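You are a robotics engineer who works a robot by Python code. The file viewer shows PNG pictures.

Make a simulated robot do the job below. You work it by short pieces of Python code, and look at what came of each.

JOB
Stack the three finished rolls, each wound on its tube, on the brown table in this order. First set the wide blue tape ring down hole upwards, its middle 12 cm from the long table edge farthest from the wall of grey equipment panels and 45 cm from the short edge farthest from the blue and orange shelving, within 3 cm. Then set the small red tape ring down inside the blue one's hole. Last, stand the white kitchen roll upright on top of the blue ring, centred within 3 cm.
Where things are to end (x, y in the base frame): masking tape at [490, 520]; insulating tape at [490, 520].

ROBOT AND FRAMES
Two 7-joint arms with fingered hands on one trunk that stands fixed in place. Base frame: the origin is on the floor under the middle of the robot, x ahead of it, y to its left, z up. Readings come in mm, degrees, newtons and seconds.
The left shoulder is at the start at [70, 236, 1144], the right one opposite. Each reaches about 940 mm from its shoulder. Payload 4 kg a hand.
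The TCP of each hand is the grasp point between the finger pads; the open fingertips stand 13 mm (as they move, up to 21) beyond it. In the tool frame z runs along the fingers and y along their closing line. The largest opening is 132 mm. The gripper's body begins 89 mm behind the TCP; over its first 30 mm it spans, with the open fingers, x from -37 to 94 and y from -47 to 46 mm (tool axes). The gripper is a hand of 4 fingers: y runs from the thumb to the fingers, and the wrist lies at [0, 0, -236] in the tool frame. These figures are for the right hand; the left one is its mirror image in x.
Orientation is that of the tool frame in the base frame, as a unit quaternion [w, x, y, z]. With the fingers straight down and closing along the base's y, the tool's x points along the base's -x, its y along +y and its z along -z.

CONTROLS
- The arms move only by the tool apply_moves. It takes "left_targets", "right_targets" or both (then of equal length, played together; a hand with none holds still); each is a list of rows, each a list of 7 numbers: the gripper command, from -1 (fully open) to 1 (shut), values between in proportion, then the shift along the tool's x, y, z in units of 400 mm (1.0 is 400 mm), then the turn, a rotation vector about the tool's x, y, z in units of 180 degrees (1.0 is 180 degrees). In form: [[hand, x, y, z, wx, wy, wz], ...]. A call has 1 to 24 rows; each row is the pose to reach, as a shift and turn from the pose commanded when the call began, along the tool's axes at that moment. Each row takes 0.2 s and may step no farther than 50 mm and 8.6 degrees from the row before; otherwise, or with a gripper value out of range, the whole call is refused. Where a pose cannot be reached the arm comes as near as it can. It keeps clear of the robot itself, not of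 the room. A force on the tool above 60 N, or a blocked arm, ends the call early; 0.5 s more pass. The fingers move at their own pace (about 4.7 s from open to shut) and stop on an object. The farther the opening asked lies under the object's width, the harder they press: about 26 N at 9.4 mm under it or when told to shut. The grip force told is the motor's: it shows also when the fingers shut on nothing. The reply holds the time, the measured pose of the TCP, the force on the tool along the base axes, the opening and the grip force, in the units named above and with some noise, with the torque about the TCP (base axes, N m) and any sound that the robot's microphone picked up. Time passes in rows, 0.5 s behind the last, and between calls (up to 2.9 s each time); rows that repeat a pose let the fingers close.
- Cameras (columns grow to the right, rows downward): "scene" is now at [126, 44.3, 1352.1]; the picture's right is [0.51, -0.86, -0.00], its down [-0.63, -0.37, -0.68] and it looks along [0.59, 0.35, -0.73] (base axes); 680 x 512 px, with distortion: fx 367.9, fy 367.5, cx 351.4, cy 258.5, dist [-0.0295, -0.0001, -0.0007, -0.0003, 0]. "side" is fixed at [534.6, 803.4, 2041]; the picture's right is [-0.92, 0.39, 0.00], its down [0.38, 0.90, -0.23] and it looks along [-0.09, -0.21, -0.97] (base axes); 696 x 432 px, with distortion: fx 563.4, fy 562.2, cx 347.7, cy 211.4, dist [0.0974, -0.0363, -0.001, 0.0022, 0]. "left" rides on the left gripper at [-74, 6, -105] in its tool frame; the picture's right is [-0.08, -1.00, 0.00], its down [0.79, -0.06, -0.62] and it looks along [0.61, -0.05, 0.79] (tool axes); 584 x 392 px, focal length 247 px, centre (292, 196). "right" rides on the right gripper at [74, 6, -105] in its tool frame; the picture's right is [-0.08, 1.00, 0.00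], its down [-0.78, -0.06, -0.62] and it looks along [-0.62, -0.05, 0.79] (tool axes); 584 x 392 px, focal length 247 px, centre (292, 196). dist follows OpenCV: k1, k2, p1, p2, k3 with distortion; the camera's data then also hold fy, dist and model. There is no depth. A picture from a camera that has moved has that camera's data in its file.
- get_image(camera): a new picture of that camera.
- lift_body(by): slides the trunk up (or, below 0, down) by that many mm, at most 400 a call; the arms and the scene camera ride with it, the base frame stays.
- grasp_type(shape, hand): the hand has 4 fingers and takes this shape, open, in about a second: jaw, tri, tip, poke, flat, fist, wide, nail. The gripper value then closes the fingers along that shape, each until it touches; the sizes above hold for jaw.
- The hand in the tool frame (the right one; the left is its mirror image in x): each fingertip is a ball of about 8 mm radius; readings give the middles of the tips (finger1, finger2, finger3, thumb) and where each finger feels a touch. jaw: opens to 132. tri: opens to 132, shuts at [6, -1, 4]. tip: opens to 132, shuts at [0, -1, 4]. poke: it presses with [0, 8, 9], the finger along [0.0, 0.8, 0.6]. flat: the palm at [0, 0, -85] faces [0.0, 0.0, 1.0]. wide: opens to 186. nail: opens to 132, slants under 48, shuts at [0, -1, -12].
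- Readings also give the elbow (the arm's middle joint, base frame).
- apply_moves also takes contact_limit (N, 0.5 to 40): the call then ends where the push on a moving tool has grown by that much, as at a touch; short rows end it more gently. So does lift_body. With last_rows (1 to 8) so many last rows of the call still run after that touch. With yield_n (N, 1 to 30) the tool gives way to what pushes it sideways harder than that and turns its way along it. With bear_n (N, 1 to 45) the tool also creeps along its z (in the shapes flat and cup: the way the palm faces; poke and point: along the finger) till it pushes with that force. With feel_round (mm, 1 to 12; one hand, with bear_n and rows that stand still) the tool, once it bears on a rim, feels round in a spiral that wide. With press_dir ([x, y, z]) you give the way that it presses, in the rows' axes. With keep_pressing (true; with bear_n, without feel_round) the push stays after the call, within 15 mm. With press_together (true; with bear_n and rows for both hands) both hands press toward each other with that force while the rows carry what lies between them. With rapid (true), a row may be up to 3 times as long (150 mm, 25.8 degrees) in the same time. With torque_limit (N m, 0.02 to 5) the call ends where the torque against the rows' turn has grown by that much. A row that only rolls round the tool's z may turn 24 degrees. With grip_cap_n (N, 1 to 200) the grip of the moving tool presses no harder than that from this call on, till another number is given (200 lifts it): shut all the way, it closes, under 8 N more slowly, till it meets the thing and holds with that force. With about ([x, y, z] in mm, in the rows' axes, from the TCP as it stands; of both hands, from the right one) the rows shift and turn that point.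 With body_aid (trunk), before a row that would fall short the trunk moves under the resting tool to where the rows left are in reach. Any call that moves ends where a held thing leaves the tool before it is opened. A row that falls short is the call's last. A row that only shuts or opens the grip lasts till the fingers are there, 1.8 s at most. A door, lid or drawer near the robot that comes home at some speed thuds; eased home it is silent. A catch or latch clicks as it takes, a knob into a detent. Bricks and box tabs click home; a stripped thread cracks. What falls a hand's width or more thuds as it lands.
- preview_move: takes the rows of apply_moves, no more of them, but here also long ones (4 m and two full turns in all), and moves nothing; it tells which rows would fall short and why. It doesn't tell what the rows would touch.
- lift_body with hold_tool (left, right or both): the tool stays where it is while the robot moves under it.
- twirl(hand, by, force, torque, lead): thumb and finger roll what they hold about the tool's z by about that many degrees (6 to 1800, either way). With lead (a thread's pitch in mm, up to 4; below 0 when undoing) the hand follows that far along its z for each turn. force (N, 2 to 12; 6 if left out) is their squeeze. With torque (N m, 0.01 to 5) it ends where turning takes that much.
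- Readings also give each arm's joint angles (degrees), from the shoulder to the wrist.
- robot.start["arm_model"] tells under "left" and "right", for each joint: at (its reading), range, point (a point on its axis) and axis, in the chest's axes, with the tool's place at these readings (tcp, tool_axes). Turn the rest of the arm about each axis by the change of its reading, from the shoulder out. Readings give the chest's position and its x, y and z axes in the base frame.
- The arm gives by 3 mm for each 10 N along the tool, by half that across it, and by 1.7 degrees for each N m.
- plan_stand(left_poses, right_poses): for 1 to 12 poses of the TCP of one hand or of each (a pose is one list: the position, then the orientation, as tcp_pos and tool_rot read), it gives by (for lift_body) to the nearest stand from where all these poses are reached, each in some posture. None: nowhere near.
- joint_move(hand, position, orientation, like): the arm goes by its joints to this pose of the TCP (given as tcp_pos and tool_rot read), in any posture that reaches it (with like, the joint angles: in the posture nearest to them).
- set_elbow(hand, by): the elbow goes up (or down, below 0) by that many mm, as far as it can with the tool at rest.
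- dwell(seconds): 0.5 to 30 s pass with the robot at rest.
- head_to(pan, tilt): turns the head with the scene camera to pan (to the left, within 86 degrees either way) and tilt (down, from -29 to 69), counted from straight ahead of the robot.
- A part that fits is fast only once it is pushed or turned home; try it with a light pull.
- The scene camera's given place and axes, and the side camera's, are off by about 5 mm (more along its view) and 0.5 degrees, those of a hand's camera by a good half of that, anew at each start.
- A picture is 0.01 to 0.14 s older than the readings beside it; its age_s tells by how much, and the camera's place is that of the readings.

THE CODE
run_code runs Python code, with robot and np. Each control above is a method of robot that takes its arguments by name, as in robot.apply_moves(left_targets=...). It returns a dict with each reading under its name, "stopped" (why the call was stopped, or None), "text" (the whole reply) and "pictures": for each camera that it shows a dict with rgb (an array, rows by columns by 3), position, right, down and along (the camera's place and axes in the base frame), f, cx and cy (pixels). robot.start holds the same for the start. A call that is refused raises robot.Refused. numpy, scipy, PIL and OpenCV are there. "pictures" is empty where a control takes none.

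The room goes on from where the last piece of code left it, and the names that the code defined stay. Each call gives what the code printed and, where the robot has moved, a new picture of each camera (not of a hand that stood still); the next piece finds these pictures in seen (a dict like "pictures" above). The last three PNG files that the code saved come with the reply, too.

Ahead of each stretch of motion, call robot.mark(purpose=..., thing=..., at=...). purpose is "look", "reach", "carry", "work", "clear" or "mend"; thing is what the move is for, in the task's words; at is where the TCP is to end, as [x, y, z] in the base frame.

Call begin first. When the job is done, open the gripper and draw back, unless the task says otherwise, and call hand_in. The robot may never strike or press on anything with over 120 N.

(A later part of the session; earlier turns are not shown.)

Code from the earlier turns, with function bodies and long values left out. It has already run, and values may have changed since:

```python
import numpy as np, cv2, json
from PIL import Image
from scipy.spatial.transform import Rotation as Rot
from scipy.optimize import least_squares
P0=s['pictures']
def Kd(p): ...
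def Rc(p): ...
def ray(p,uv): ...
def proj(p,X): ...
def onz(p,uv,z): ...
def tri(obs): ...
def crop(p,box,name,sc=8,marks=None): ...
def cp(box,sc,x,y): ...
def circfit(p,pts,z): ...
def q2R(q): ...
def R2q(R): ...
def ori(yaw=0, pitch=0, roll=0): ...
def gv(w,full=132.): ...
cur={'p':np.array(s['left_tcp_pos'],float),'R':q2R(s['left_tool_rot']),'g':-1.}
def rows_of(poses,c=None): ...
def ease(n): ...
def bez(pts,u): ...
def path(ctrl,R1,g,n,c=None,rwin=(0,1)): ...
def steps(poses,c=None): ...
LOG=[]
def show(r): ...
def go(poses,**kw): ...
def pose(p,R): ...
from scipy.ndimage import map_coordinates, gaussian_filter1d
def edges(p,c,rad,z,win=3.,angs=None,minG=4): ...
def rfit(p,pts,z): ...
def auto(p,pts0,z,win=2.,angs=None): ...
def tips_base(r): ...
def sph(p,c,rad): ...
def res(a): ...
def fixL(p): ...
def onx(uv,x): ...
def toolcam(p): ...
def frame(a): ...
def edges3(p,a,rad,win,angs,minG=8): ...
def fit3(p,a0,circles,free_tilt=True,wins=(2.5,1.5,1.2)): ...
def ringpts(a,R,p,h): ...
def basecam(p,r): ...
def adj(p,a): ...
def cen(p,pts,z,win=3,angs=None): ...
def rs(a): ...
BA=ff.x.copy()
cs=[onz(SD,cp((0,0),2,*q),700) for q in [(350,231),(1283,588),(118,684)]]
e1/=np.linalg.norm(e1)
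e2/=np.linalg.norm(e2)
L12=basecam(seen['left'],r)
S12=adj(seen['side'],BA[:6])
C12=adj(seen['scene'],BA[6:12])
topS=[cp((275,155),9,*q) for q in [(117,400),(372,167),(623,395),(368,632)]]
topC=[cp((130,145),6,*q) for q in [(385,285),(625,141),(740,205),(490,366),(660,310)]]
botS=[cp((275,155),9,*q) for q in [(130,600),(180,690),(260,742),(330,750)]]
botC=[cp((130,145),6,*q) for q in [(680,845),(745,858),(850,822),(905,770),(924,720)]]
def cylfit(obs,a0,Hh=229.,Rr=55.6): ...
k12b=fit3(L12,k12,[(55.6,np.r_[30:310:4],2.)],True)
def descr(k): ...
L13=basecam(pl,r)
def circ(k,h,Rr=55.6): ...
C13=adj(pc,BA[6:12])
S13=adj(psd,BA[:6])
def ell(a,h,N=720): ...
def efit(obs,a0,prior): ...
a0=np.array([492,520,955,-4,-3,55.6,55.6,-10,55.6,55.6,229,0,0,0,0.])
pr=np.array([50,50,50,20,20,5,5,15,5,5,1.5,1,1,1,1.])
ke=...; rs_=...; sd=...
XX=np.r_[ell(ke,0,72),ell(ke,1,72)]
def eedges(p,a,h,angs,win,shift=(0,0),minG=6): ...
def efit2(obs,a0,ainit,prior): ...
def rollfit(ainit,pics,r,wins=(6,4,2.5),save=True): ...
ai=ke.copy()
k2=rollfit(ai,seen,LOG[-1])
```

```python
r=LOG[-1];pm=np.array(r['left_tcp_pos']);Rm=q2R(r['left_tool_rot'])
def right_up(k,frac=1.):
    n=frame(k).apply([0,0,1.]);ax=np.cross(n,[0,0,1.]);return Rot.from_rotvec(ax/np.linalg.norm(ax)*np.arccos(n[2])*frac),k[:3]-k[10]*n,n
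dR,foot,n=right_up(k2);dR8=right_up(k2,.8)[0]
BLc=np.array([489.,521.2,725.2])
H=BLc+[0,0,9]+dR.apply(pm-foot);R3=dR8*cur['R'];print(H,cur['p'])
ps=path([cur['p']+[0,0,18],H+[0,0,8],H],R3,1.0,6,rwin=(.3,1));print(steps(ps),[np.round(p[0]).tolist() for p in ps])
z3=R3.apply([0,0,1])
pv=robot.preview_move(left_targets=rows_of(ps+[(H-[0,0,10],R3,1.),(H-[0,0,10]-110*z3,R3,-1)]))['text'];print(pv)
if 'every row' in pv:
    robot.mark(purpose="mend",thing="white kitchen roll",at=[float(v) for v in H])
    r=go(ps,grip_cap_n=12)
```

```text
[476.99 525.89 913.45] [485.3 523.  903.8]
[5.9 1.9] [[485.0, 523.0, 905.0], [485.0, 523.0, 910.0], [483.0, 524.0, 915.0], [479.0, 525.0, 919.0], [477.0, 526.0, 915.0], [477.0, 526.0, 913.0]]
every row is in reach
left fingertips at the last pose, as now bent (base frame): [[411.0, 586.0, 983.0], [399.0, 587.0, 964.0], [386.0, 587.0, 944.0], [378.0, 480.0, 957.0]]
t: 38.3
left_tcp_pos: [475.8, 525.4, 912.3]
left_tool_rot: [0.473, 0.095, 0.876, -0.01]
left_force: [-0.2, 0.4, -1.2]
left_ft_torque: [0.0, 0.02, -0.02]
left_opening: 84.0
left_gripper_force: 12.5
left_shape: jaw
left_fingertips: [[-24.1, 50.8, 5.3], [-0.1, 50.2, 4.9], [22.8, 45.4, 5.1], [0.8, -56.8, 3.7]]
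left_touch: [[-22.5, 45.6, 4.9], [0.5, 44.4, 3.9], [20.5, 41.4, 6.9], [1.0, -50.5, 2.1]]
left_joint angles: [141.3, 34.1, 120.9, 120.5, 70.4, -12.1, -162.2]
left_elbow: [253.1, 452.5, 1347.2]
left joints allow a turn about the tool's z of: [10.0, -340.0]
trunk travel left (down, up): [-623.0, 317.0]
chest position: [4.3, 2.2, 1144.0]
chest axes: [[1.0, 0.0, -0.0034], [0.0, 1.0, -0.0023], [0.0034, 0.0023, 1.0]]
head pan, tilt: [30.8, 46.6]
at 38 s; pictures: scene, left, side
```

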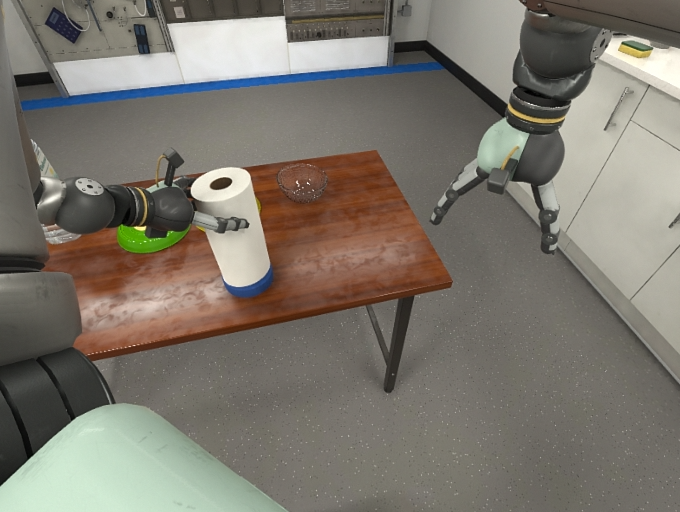

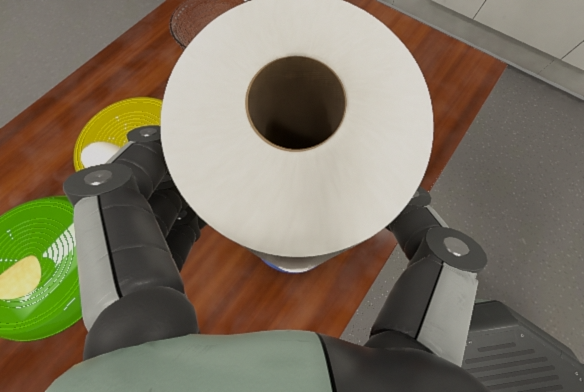

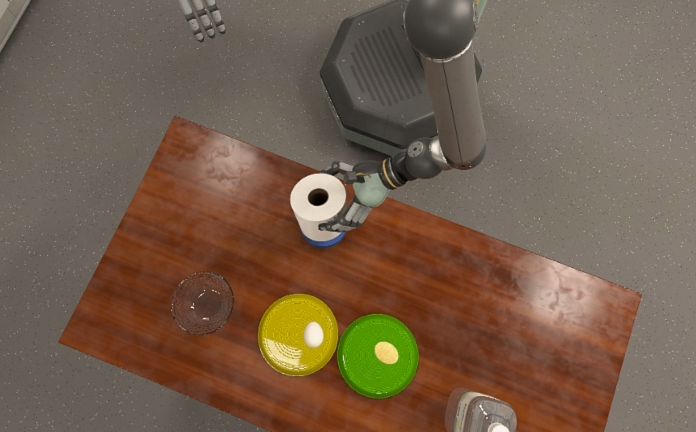

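```python
r=LOG[-1];p2=np.array(r['left_tcp_pos']);Rm2=q2R(r['left_tool_rot'])
ai=k2.copy();ai[:3]=p2+(Rm2*Rm.inv()).apply(k2[:3]-pm)-[0,0,1.5];ai[3:5]=[-.7,-.5];ai[6]=ai[9]=49.5
k3=rollfit(ai,seen,r)
```

```text
[487.69 520.53 963.2   -0.22  -0.08  55.8   48.62  -5.71  56.    48.63
 230.43  -0.77   0.82   0.69   0.53] 0.21329773626625737
axis [-0.  0.  1.] tilt 0.23204518732637036 bottom [487.99 519.66 734.2 ] lowest [469.59 572.13 733.97]
at 38 s; pictures: a.png, b.png, c.png
```

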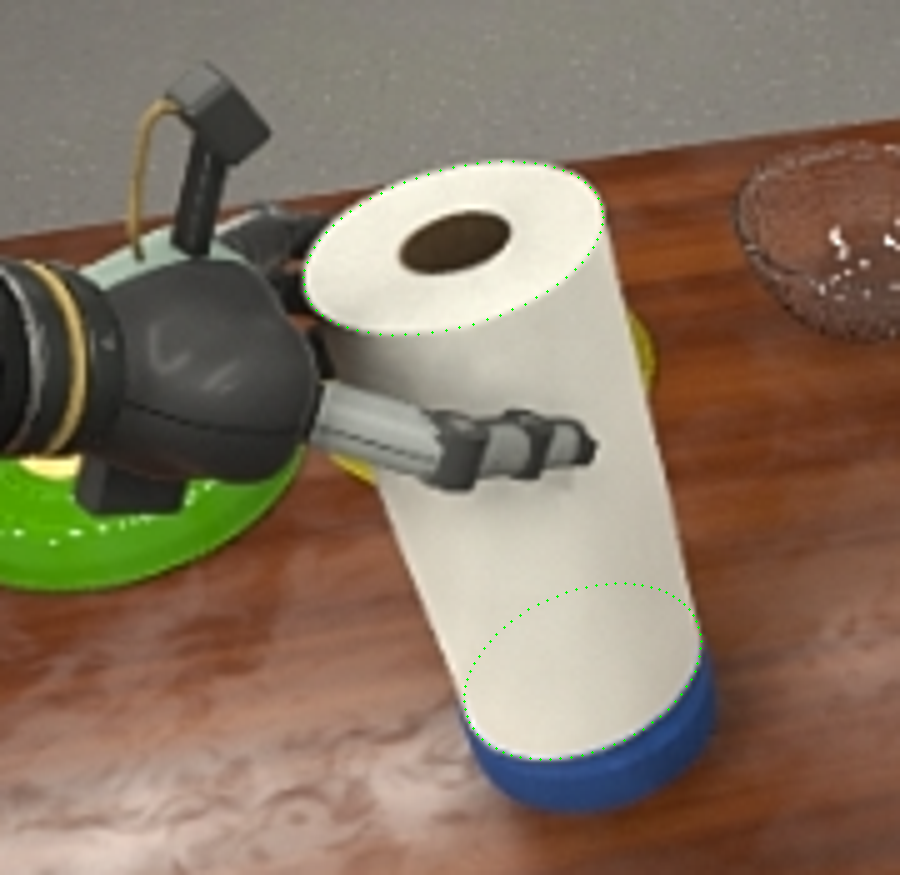

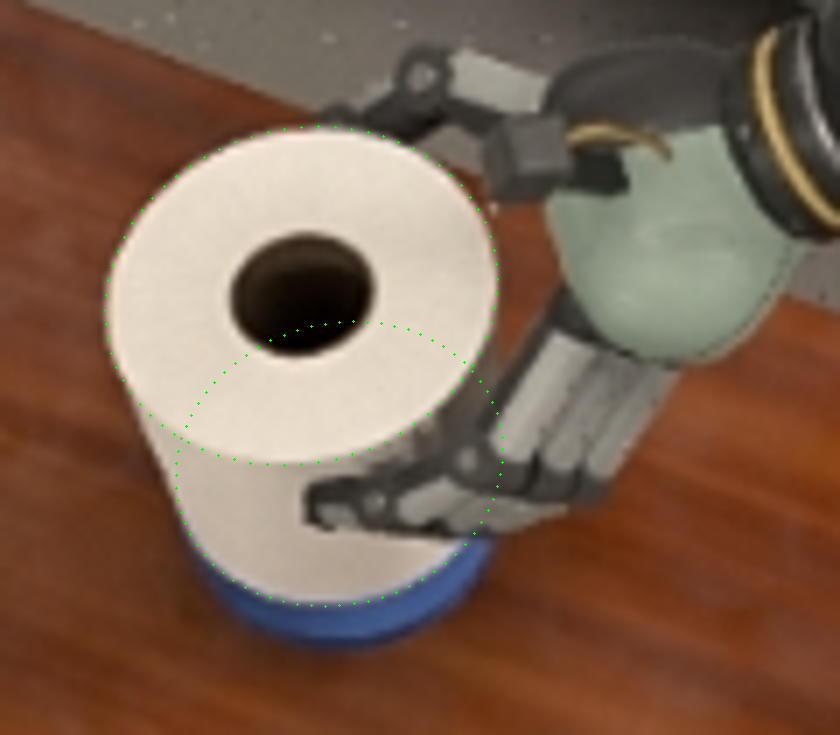

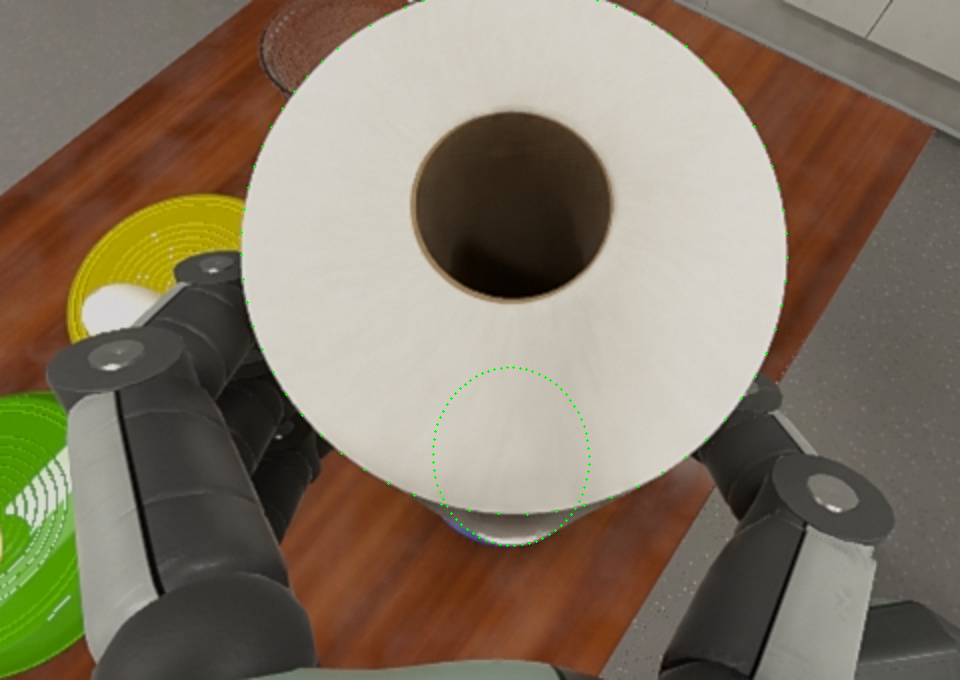

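```python
T=cur['p']+[1,1.2,-9]
robot.mark(purpose="carry",thing="white kitchen roll",at=[float(v) for v in T])
p0=cur['p'].copy()
r=go([(p0+(T-p0)*k,cur['R'],1.0) for k in [.4,.75,.92,1]],contact_limit=4,grip_cap_n=10)
if r['left_force'][2]>-0.3:
    robot.mark(purpose="clear",thing="white kitchen roll",at=[float(v) for v in cur['p']])
    r=go([(cur['p'],cur['R'],-1.0)])
```

```text
t: 39.3
left_tcp_pos: [478.1, 528.1, 903.8]
left_tool_rot: [0.473, 0.095, 0.876, -0.011]
left_force: [-0.2, -0.9, -1.2]
left_ft_torque: [0.02, 0.0, 0.01]
left_opening: 84.7
left_gripper_force: 10.0
left_shape: jaw
left_fingertips: [[-22.8, 52.5, 5.4], [-0.1, 50.2, 4.9], [22.8, 45.4, 5.1], [0.8, -56.8, 3.7]]
left_touch: [[-23.3, 45.5, 5.2], [0.2, 44.3, 5.7], [21.1, 40.5, 6.4], [0.8, -49.4, 1.6]]
left_joint angles: [140.1, 35.3, 122.1, 119.4, 70.1, -12.7, -162.4]
left_elbow: [253.9, 458.9, 1340.1]
left joints allow a turn about the tool's z of: [10.0, -340.0]
trunk travel left (down, up): [-623.0, 317.0]
chest position: [4.3, 2.2, 1144.0]
chest axes: [[1.0, 0.0, -0.0033], [0.0, 1.0, -0.0023], [0.0033, 0.0023, 1.0]]
head pan, tilt: [30.8, 46.6]
at 39 s; pictures: scene, left, side
```

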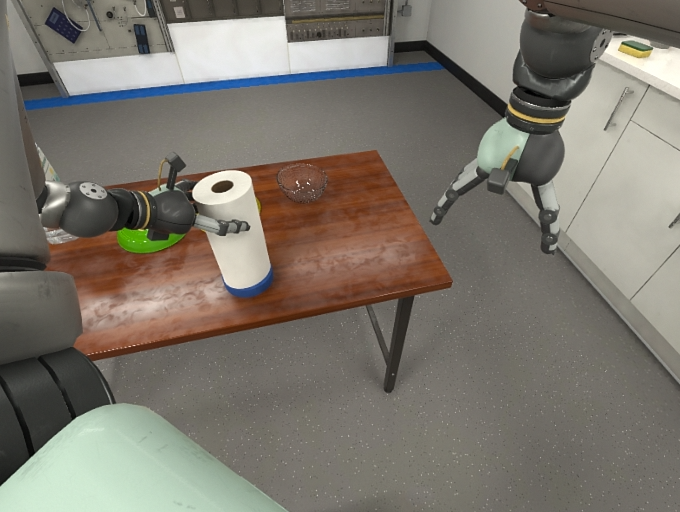

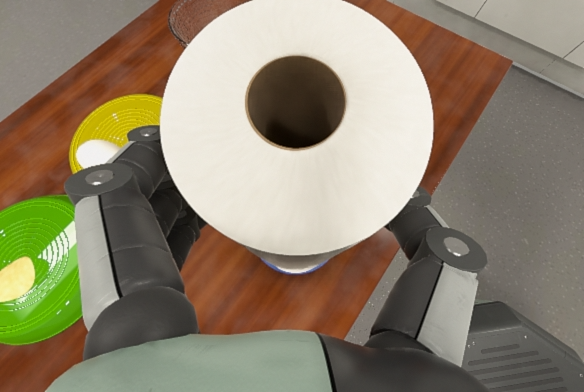

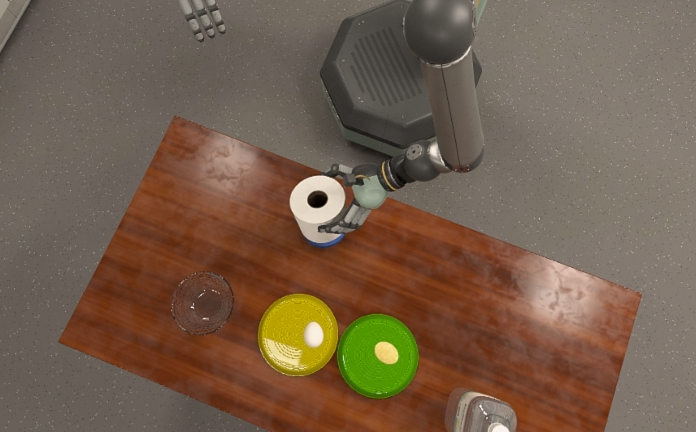

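```python
p0=cur['p'].copy()
r=go([(p0+[0,0,-2],cur['R'],1.0)],contact_limit=4)
if r['left_force'][2]>-0.3:
    robot.mark(purpose="clear",thing="white kitchen roll",at=[float(v) for v in cur['p']])
    r=go([(cur['p'],cur['R'],-1.0)])
```

```text
t: 39.8
left_tcp_pos: [477.0, 528.3, 903.0]
left_tool_rot: [0.473, 0.095, 0.876, -0.011]
left_force: [-0.7, 0.0, -0.3]
left_ft_torque: [0.03, 0.04, -0.02]
left_opening: 85.0
left_gripper_force: 10.7
left_shape: jaw
left_fingertips: [[-22.8, 52.5, 5.4], [-0.4, 50.9, 4.3], [23.2, 47.5, 5.5], [0.8, -56.8, 3.7]]
left_touch: [[-23.0, 46.5, 5.0], [0.3, 43.9, 5.2], [21.0, 41.3, 7.0], [0.4, -49.6, 2.2]]
left_joint angles: [139.9, 35.6, 122.2, 119.3, 70.1, -12.7, -162.6]
left_elbow: [253.5, 456.7, 1335.5]
left joints allow a turn about the tool's z of: [10.0, -340.0]
trunk travel left (down, up): [-623.0, 317.0]
chest position: [4.2, 2.1, 1144.0]
chest axes: [[1.0, 0.0, -0.0032], [0.0, 1.0, -0.0022], [0.0032, 0.0022, 1.0]]
head pan, tilt: [30.8, 46.6]
at 40 s; pictures: scene, side
```

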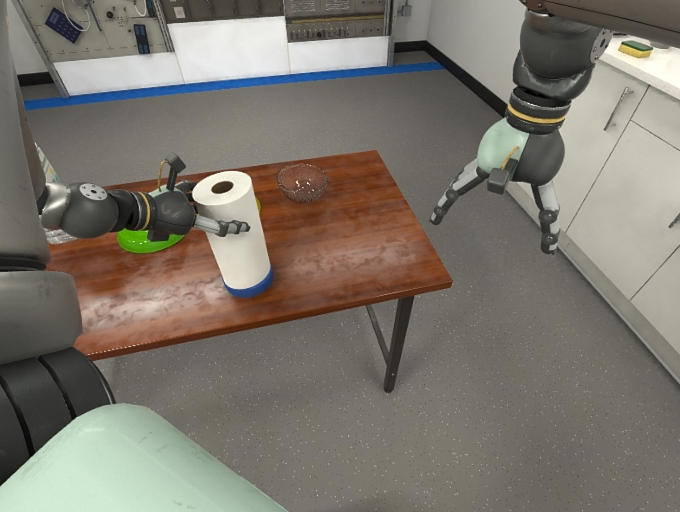

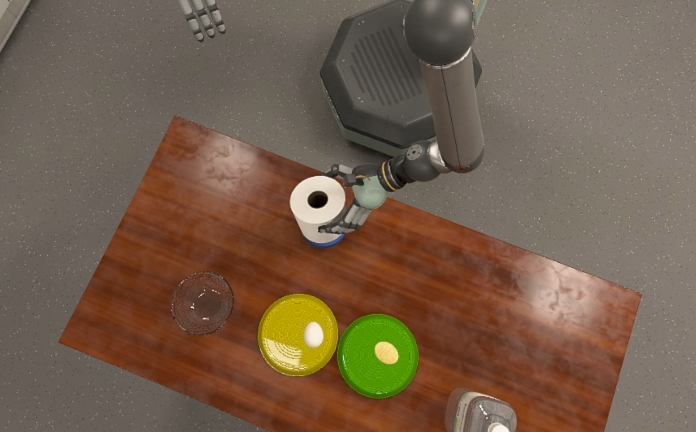

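```python
robot.mark(purpose="clear",thing="white kitchen roll",at=[float(v) for v in cur['p']])
r=go([(cur['p'],cur['R'],-1.0)])
pics={k:robot.get_image(camera=k)['pictures'][k] for k in ['left','side','scene']}
ai=k3.copy();ai[:3]=[489.5,523,954];ai[6]=ai[9]=53
k4=rollfit(ai,pics,r,save=False)
for t in tips_base(r): print(np.linalg.norm(t[:2]-k4[:2]),t-k4[:3])
```

```text
t: 41.5
left_tcp_pos: [477.7, 526.2, 901.1]
left_tool_rot: [0.473, 0.095, 0.876, -0.011]
left_force: [-0.7, -0.3, -0.6]
left_mean force: [-0.11, 0.08, 0.29]
left_ft_torque: [0.02, -0.01, -0.01]
left_opening: 132.1
left_gripper_force: 0.2
left_shape: jaw
left_fingertips: [[-23.0, 74.5, 4.8], [0.1, 74.5, 5.1], [23.2, 74.4, 4.5], [0.0, -74.9, 3.8]]
left_joint angles: [139.8, 35.7, 122.5, 119.2, 70.0, -12.9, -162.6]
left_elbow: [256.1, 461.4, 1334.9]
left joints allow a turn about the tool's z of: [10.0, -340.0]
trunk travel left (down, up): [-623.0, 317.0]
chest position: [4.2, 2.1, 1144.0]
chest axes: [[1.0, 0.0, -0.0033], [0.0, 1.0, -0.0022], [0.0033, 0.0022, 1.0]]
head pan, tilt: [30.8, 46.6]
[489.4  520.71 953.08   0.22   0.03  55.82  55.93 -12.27  56.19  55.98
 230.49  -0.64   0.44   0.92   0.61] 0.19362016858606723
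axis [ 0. -0.  1.] tilt 0.21860727284984455 bottom [489.27 521.57 724.08] lowest [497.49 466.58 723.87]
76.59977682155619 [ 17.74  74.52 -30.27]
78.2915207338641 [  5.64  78.09 -49.62]
81.97818921914407 [ -7.23  81.66 -68.49]
71.84013897821379 [-21.8  -68.45 -59.37]
at 42 s; pictures: scene, left, side
```

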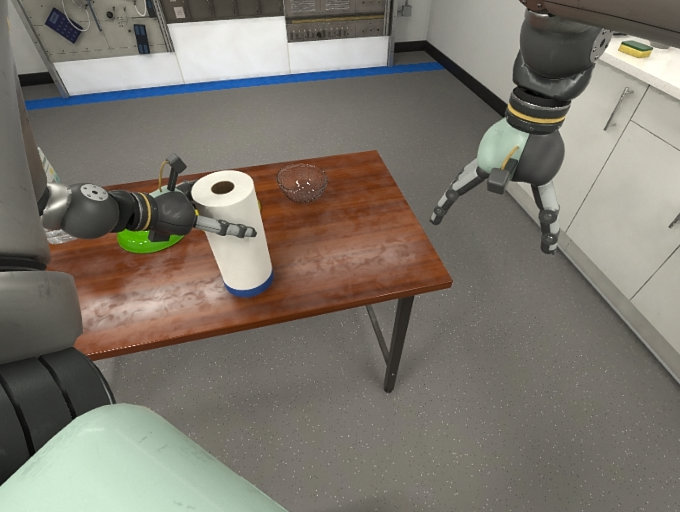

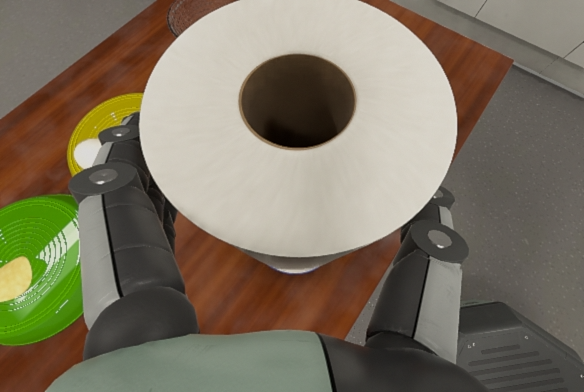

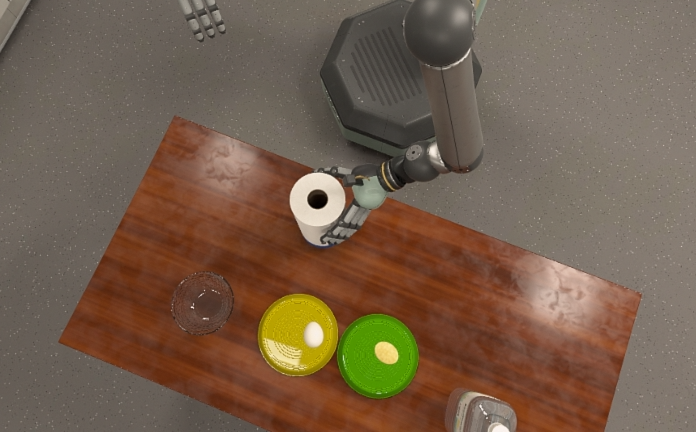

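```python
z3=cur['R'].apply([0,0,1])
for d in [135,125,110]:
    E=cur['p']-d*z3+[0,0,15]
    ps=path([E],cur['R'],-1.0,7)
    pv=robot.preview_move(left_targets=rows_of(ps))['text'];print(d,pv)
    if 'every row' in pv:
        robot.mark(purpose="clear",thing="white kitchen roll",at=[float(v) for v in E])
        r=go(ps);break
```

```text
135 every row is in reach
left fingertips at the last pose, as now bent (base frame): [[395.0, 610.0, 1012.0], [383.0, 614.0, 993.0], [371.0, 617.0, 974.0], [356.0, 467.0, 983.0]]
t: 43.4
left_tcp_pos: [367.2, 541.9, 989.3]
left_tool_rot: [0.473, 0.095, 0.876, -0.011]
left_force: [-1.0, 0.1, -0.9]
left_ft_torque: [-0.03, -0.03, 0.02]
left_opening: 132.1
left_gripper_force: 0.0
left_shape: jaw
left_fingertips: [[-23.0, 74.5, 4.8], [0.1, 74.5, 5.1], [23.2, 74.4, 4.5], [-0.1, -76.7, 4.5]]
left_joint angles: [159.7, 31.1, 95.0, 129.4, 75.7, 7.1, -169.2]
left_elbow: [168.3, 442.2, 1407.9]
left joints allow a turn about the tool's z of: [0.0, -340.0]
trunk travel left (down, up): [-623.0, 317.0]
chest position: [3.8, 2.0, 1143.9]
chest axes: [[1.0, 0.0, -0.0029], [0.0, 1.0, -0.0021], [0.0029, 0.0021, 1.0]]
head pan, tilt: [30.8, 46.6]
at 43 s; pictures: scene, left, side
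```

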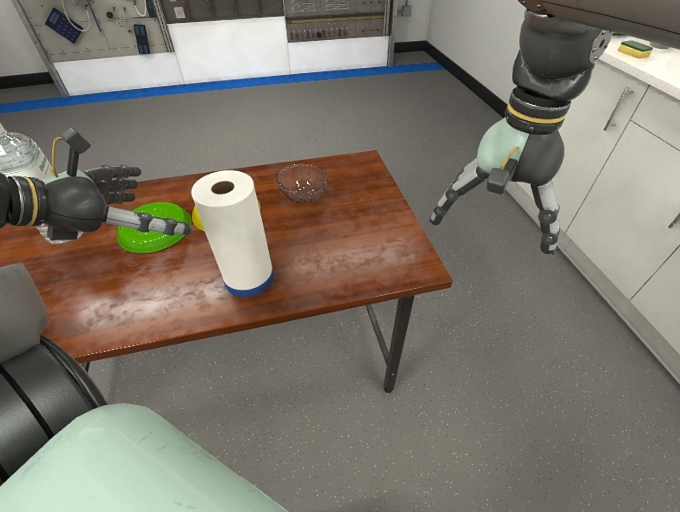

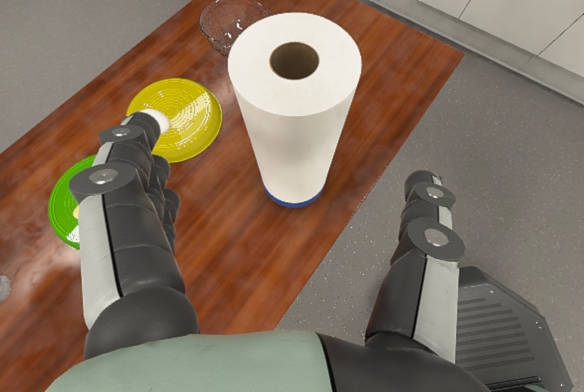

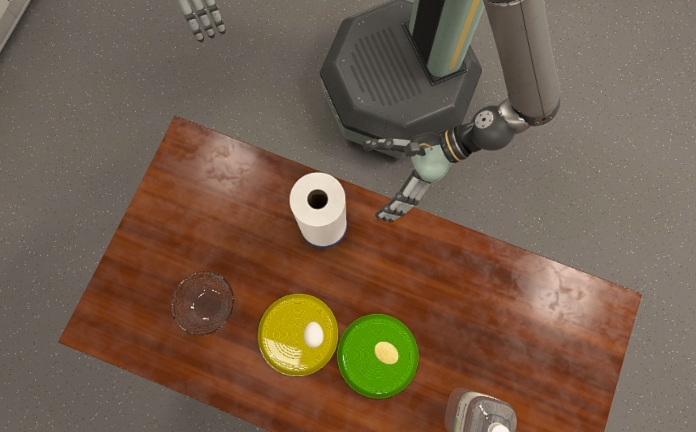

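```python
r=LOG[-1];k5=rollfit(k4,seen,r,save=False)
Cc=adj(seen['scene'],BA[6:12]);Lc=basecam(seen['left'],r)
t=np.radians(np.arange(0,360,6));ring=np.c_[490+56.1*np.cos(t),520+56.1*np.sin(t),np.full(len(t),700)]
crop(Cc,(180,160,300,310),'a.png',6,proj(Cc,ring));crop(Lc,(235,140,355,230),'b.png',8,proj(Lc,ring))
d=np.abs(seen['side']['rgb'].astype(int)-P0['side']['rgb']).clip(0,85)*3;Image.fromarray(d.astype(np.uint8)).save('c.png')
print((k5[:3]-cs[0])@e1,(k5[:3]-cs[0])@e2)
```

```text
[490.42 521.5  953.16   0.25   0.01  55.86  56.09 -18.96  56.19  56.17
 231.36  -0.96   0.96   1.03   0.23] 0.2649880117190656
axis [ 0. -0.  1.] tilt 0.249992332268217 bottom [490.37 522.49 724.16] lowest [493.4  466.98 723.92]
454.38343786645487 125.74912704665245
at 43 s; pictures: a.png, b.png, c.png
```

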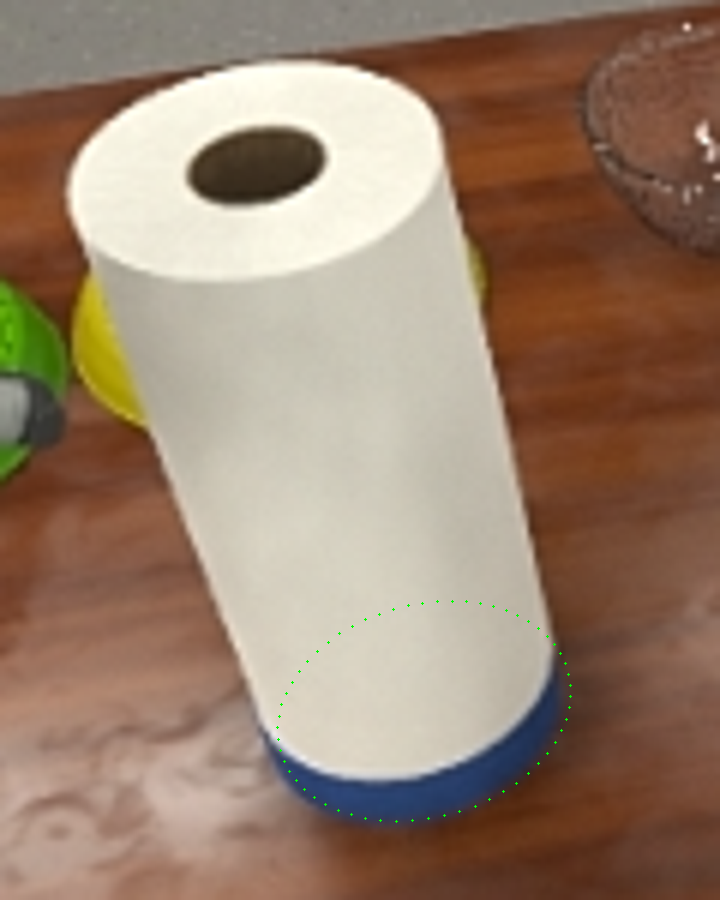

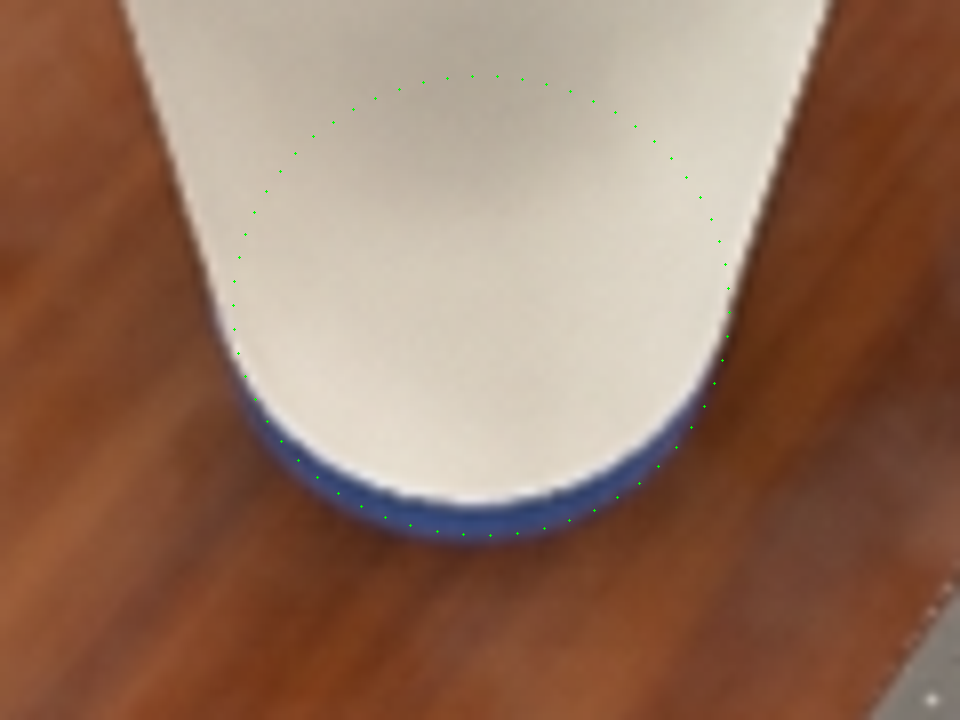

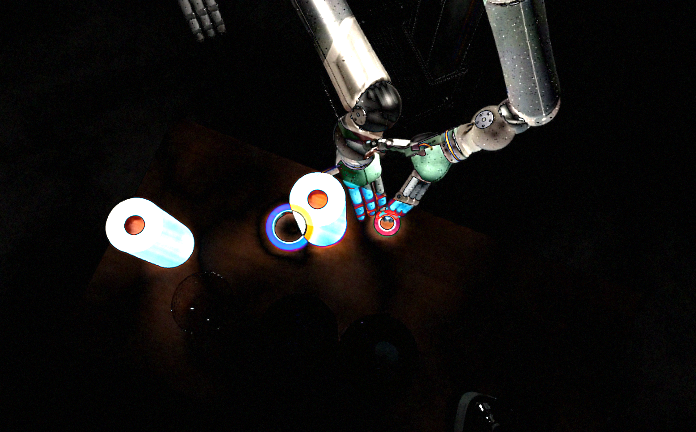

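Request:
hand_in()

```text
Handed in.
```

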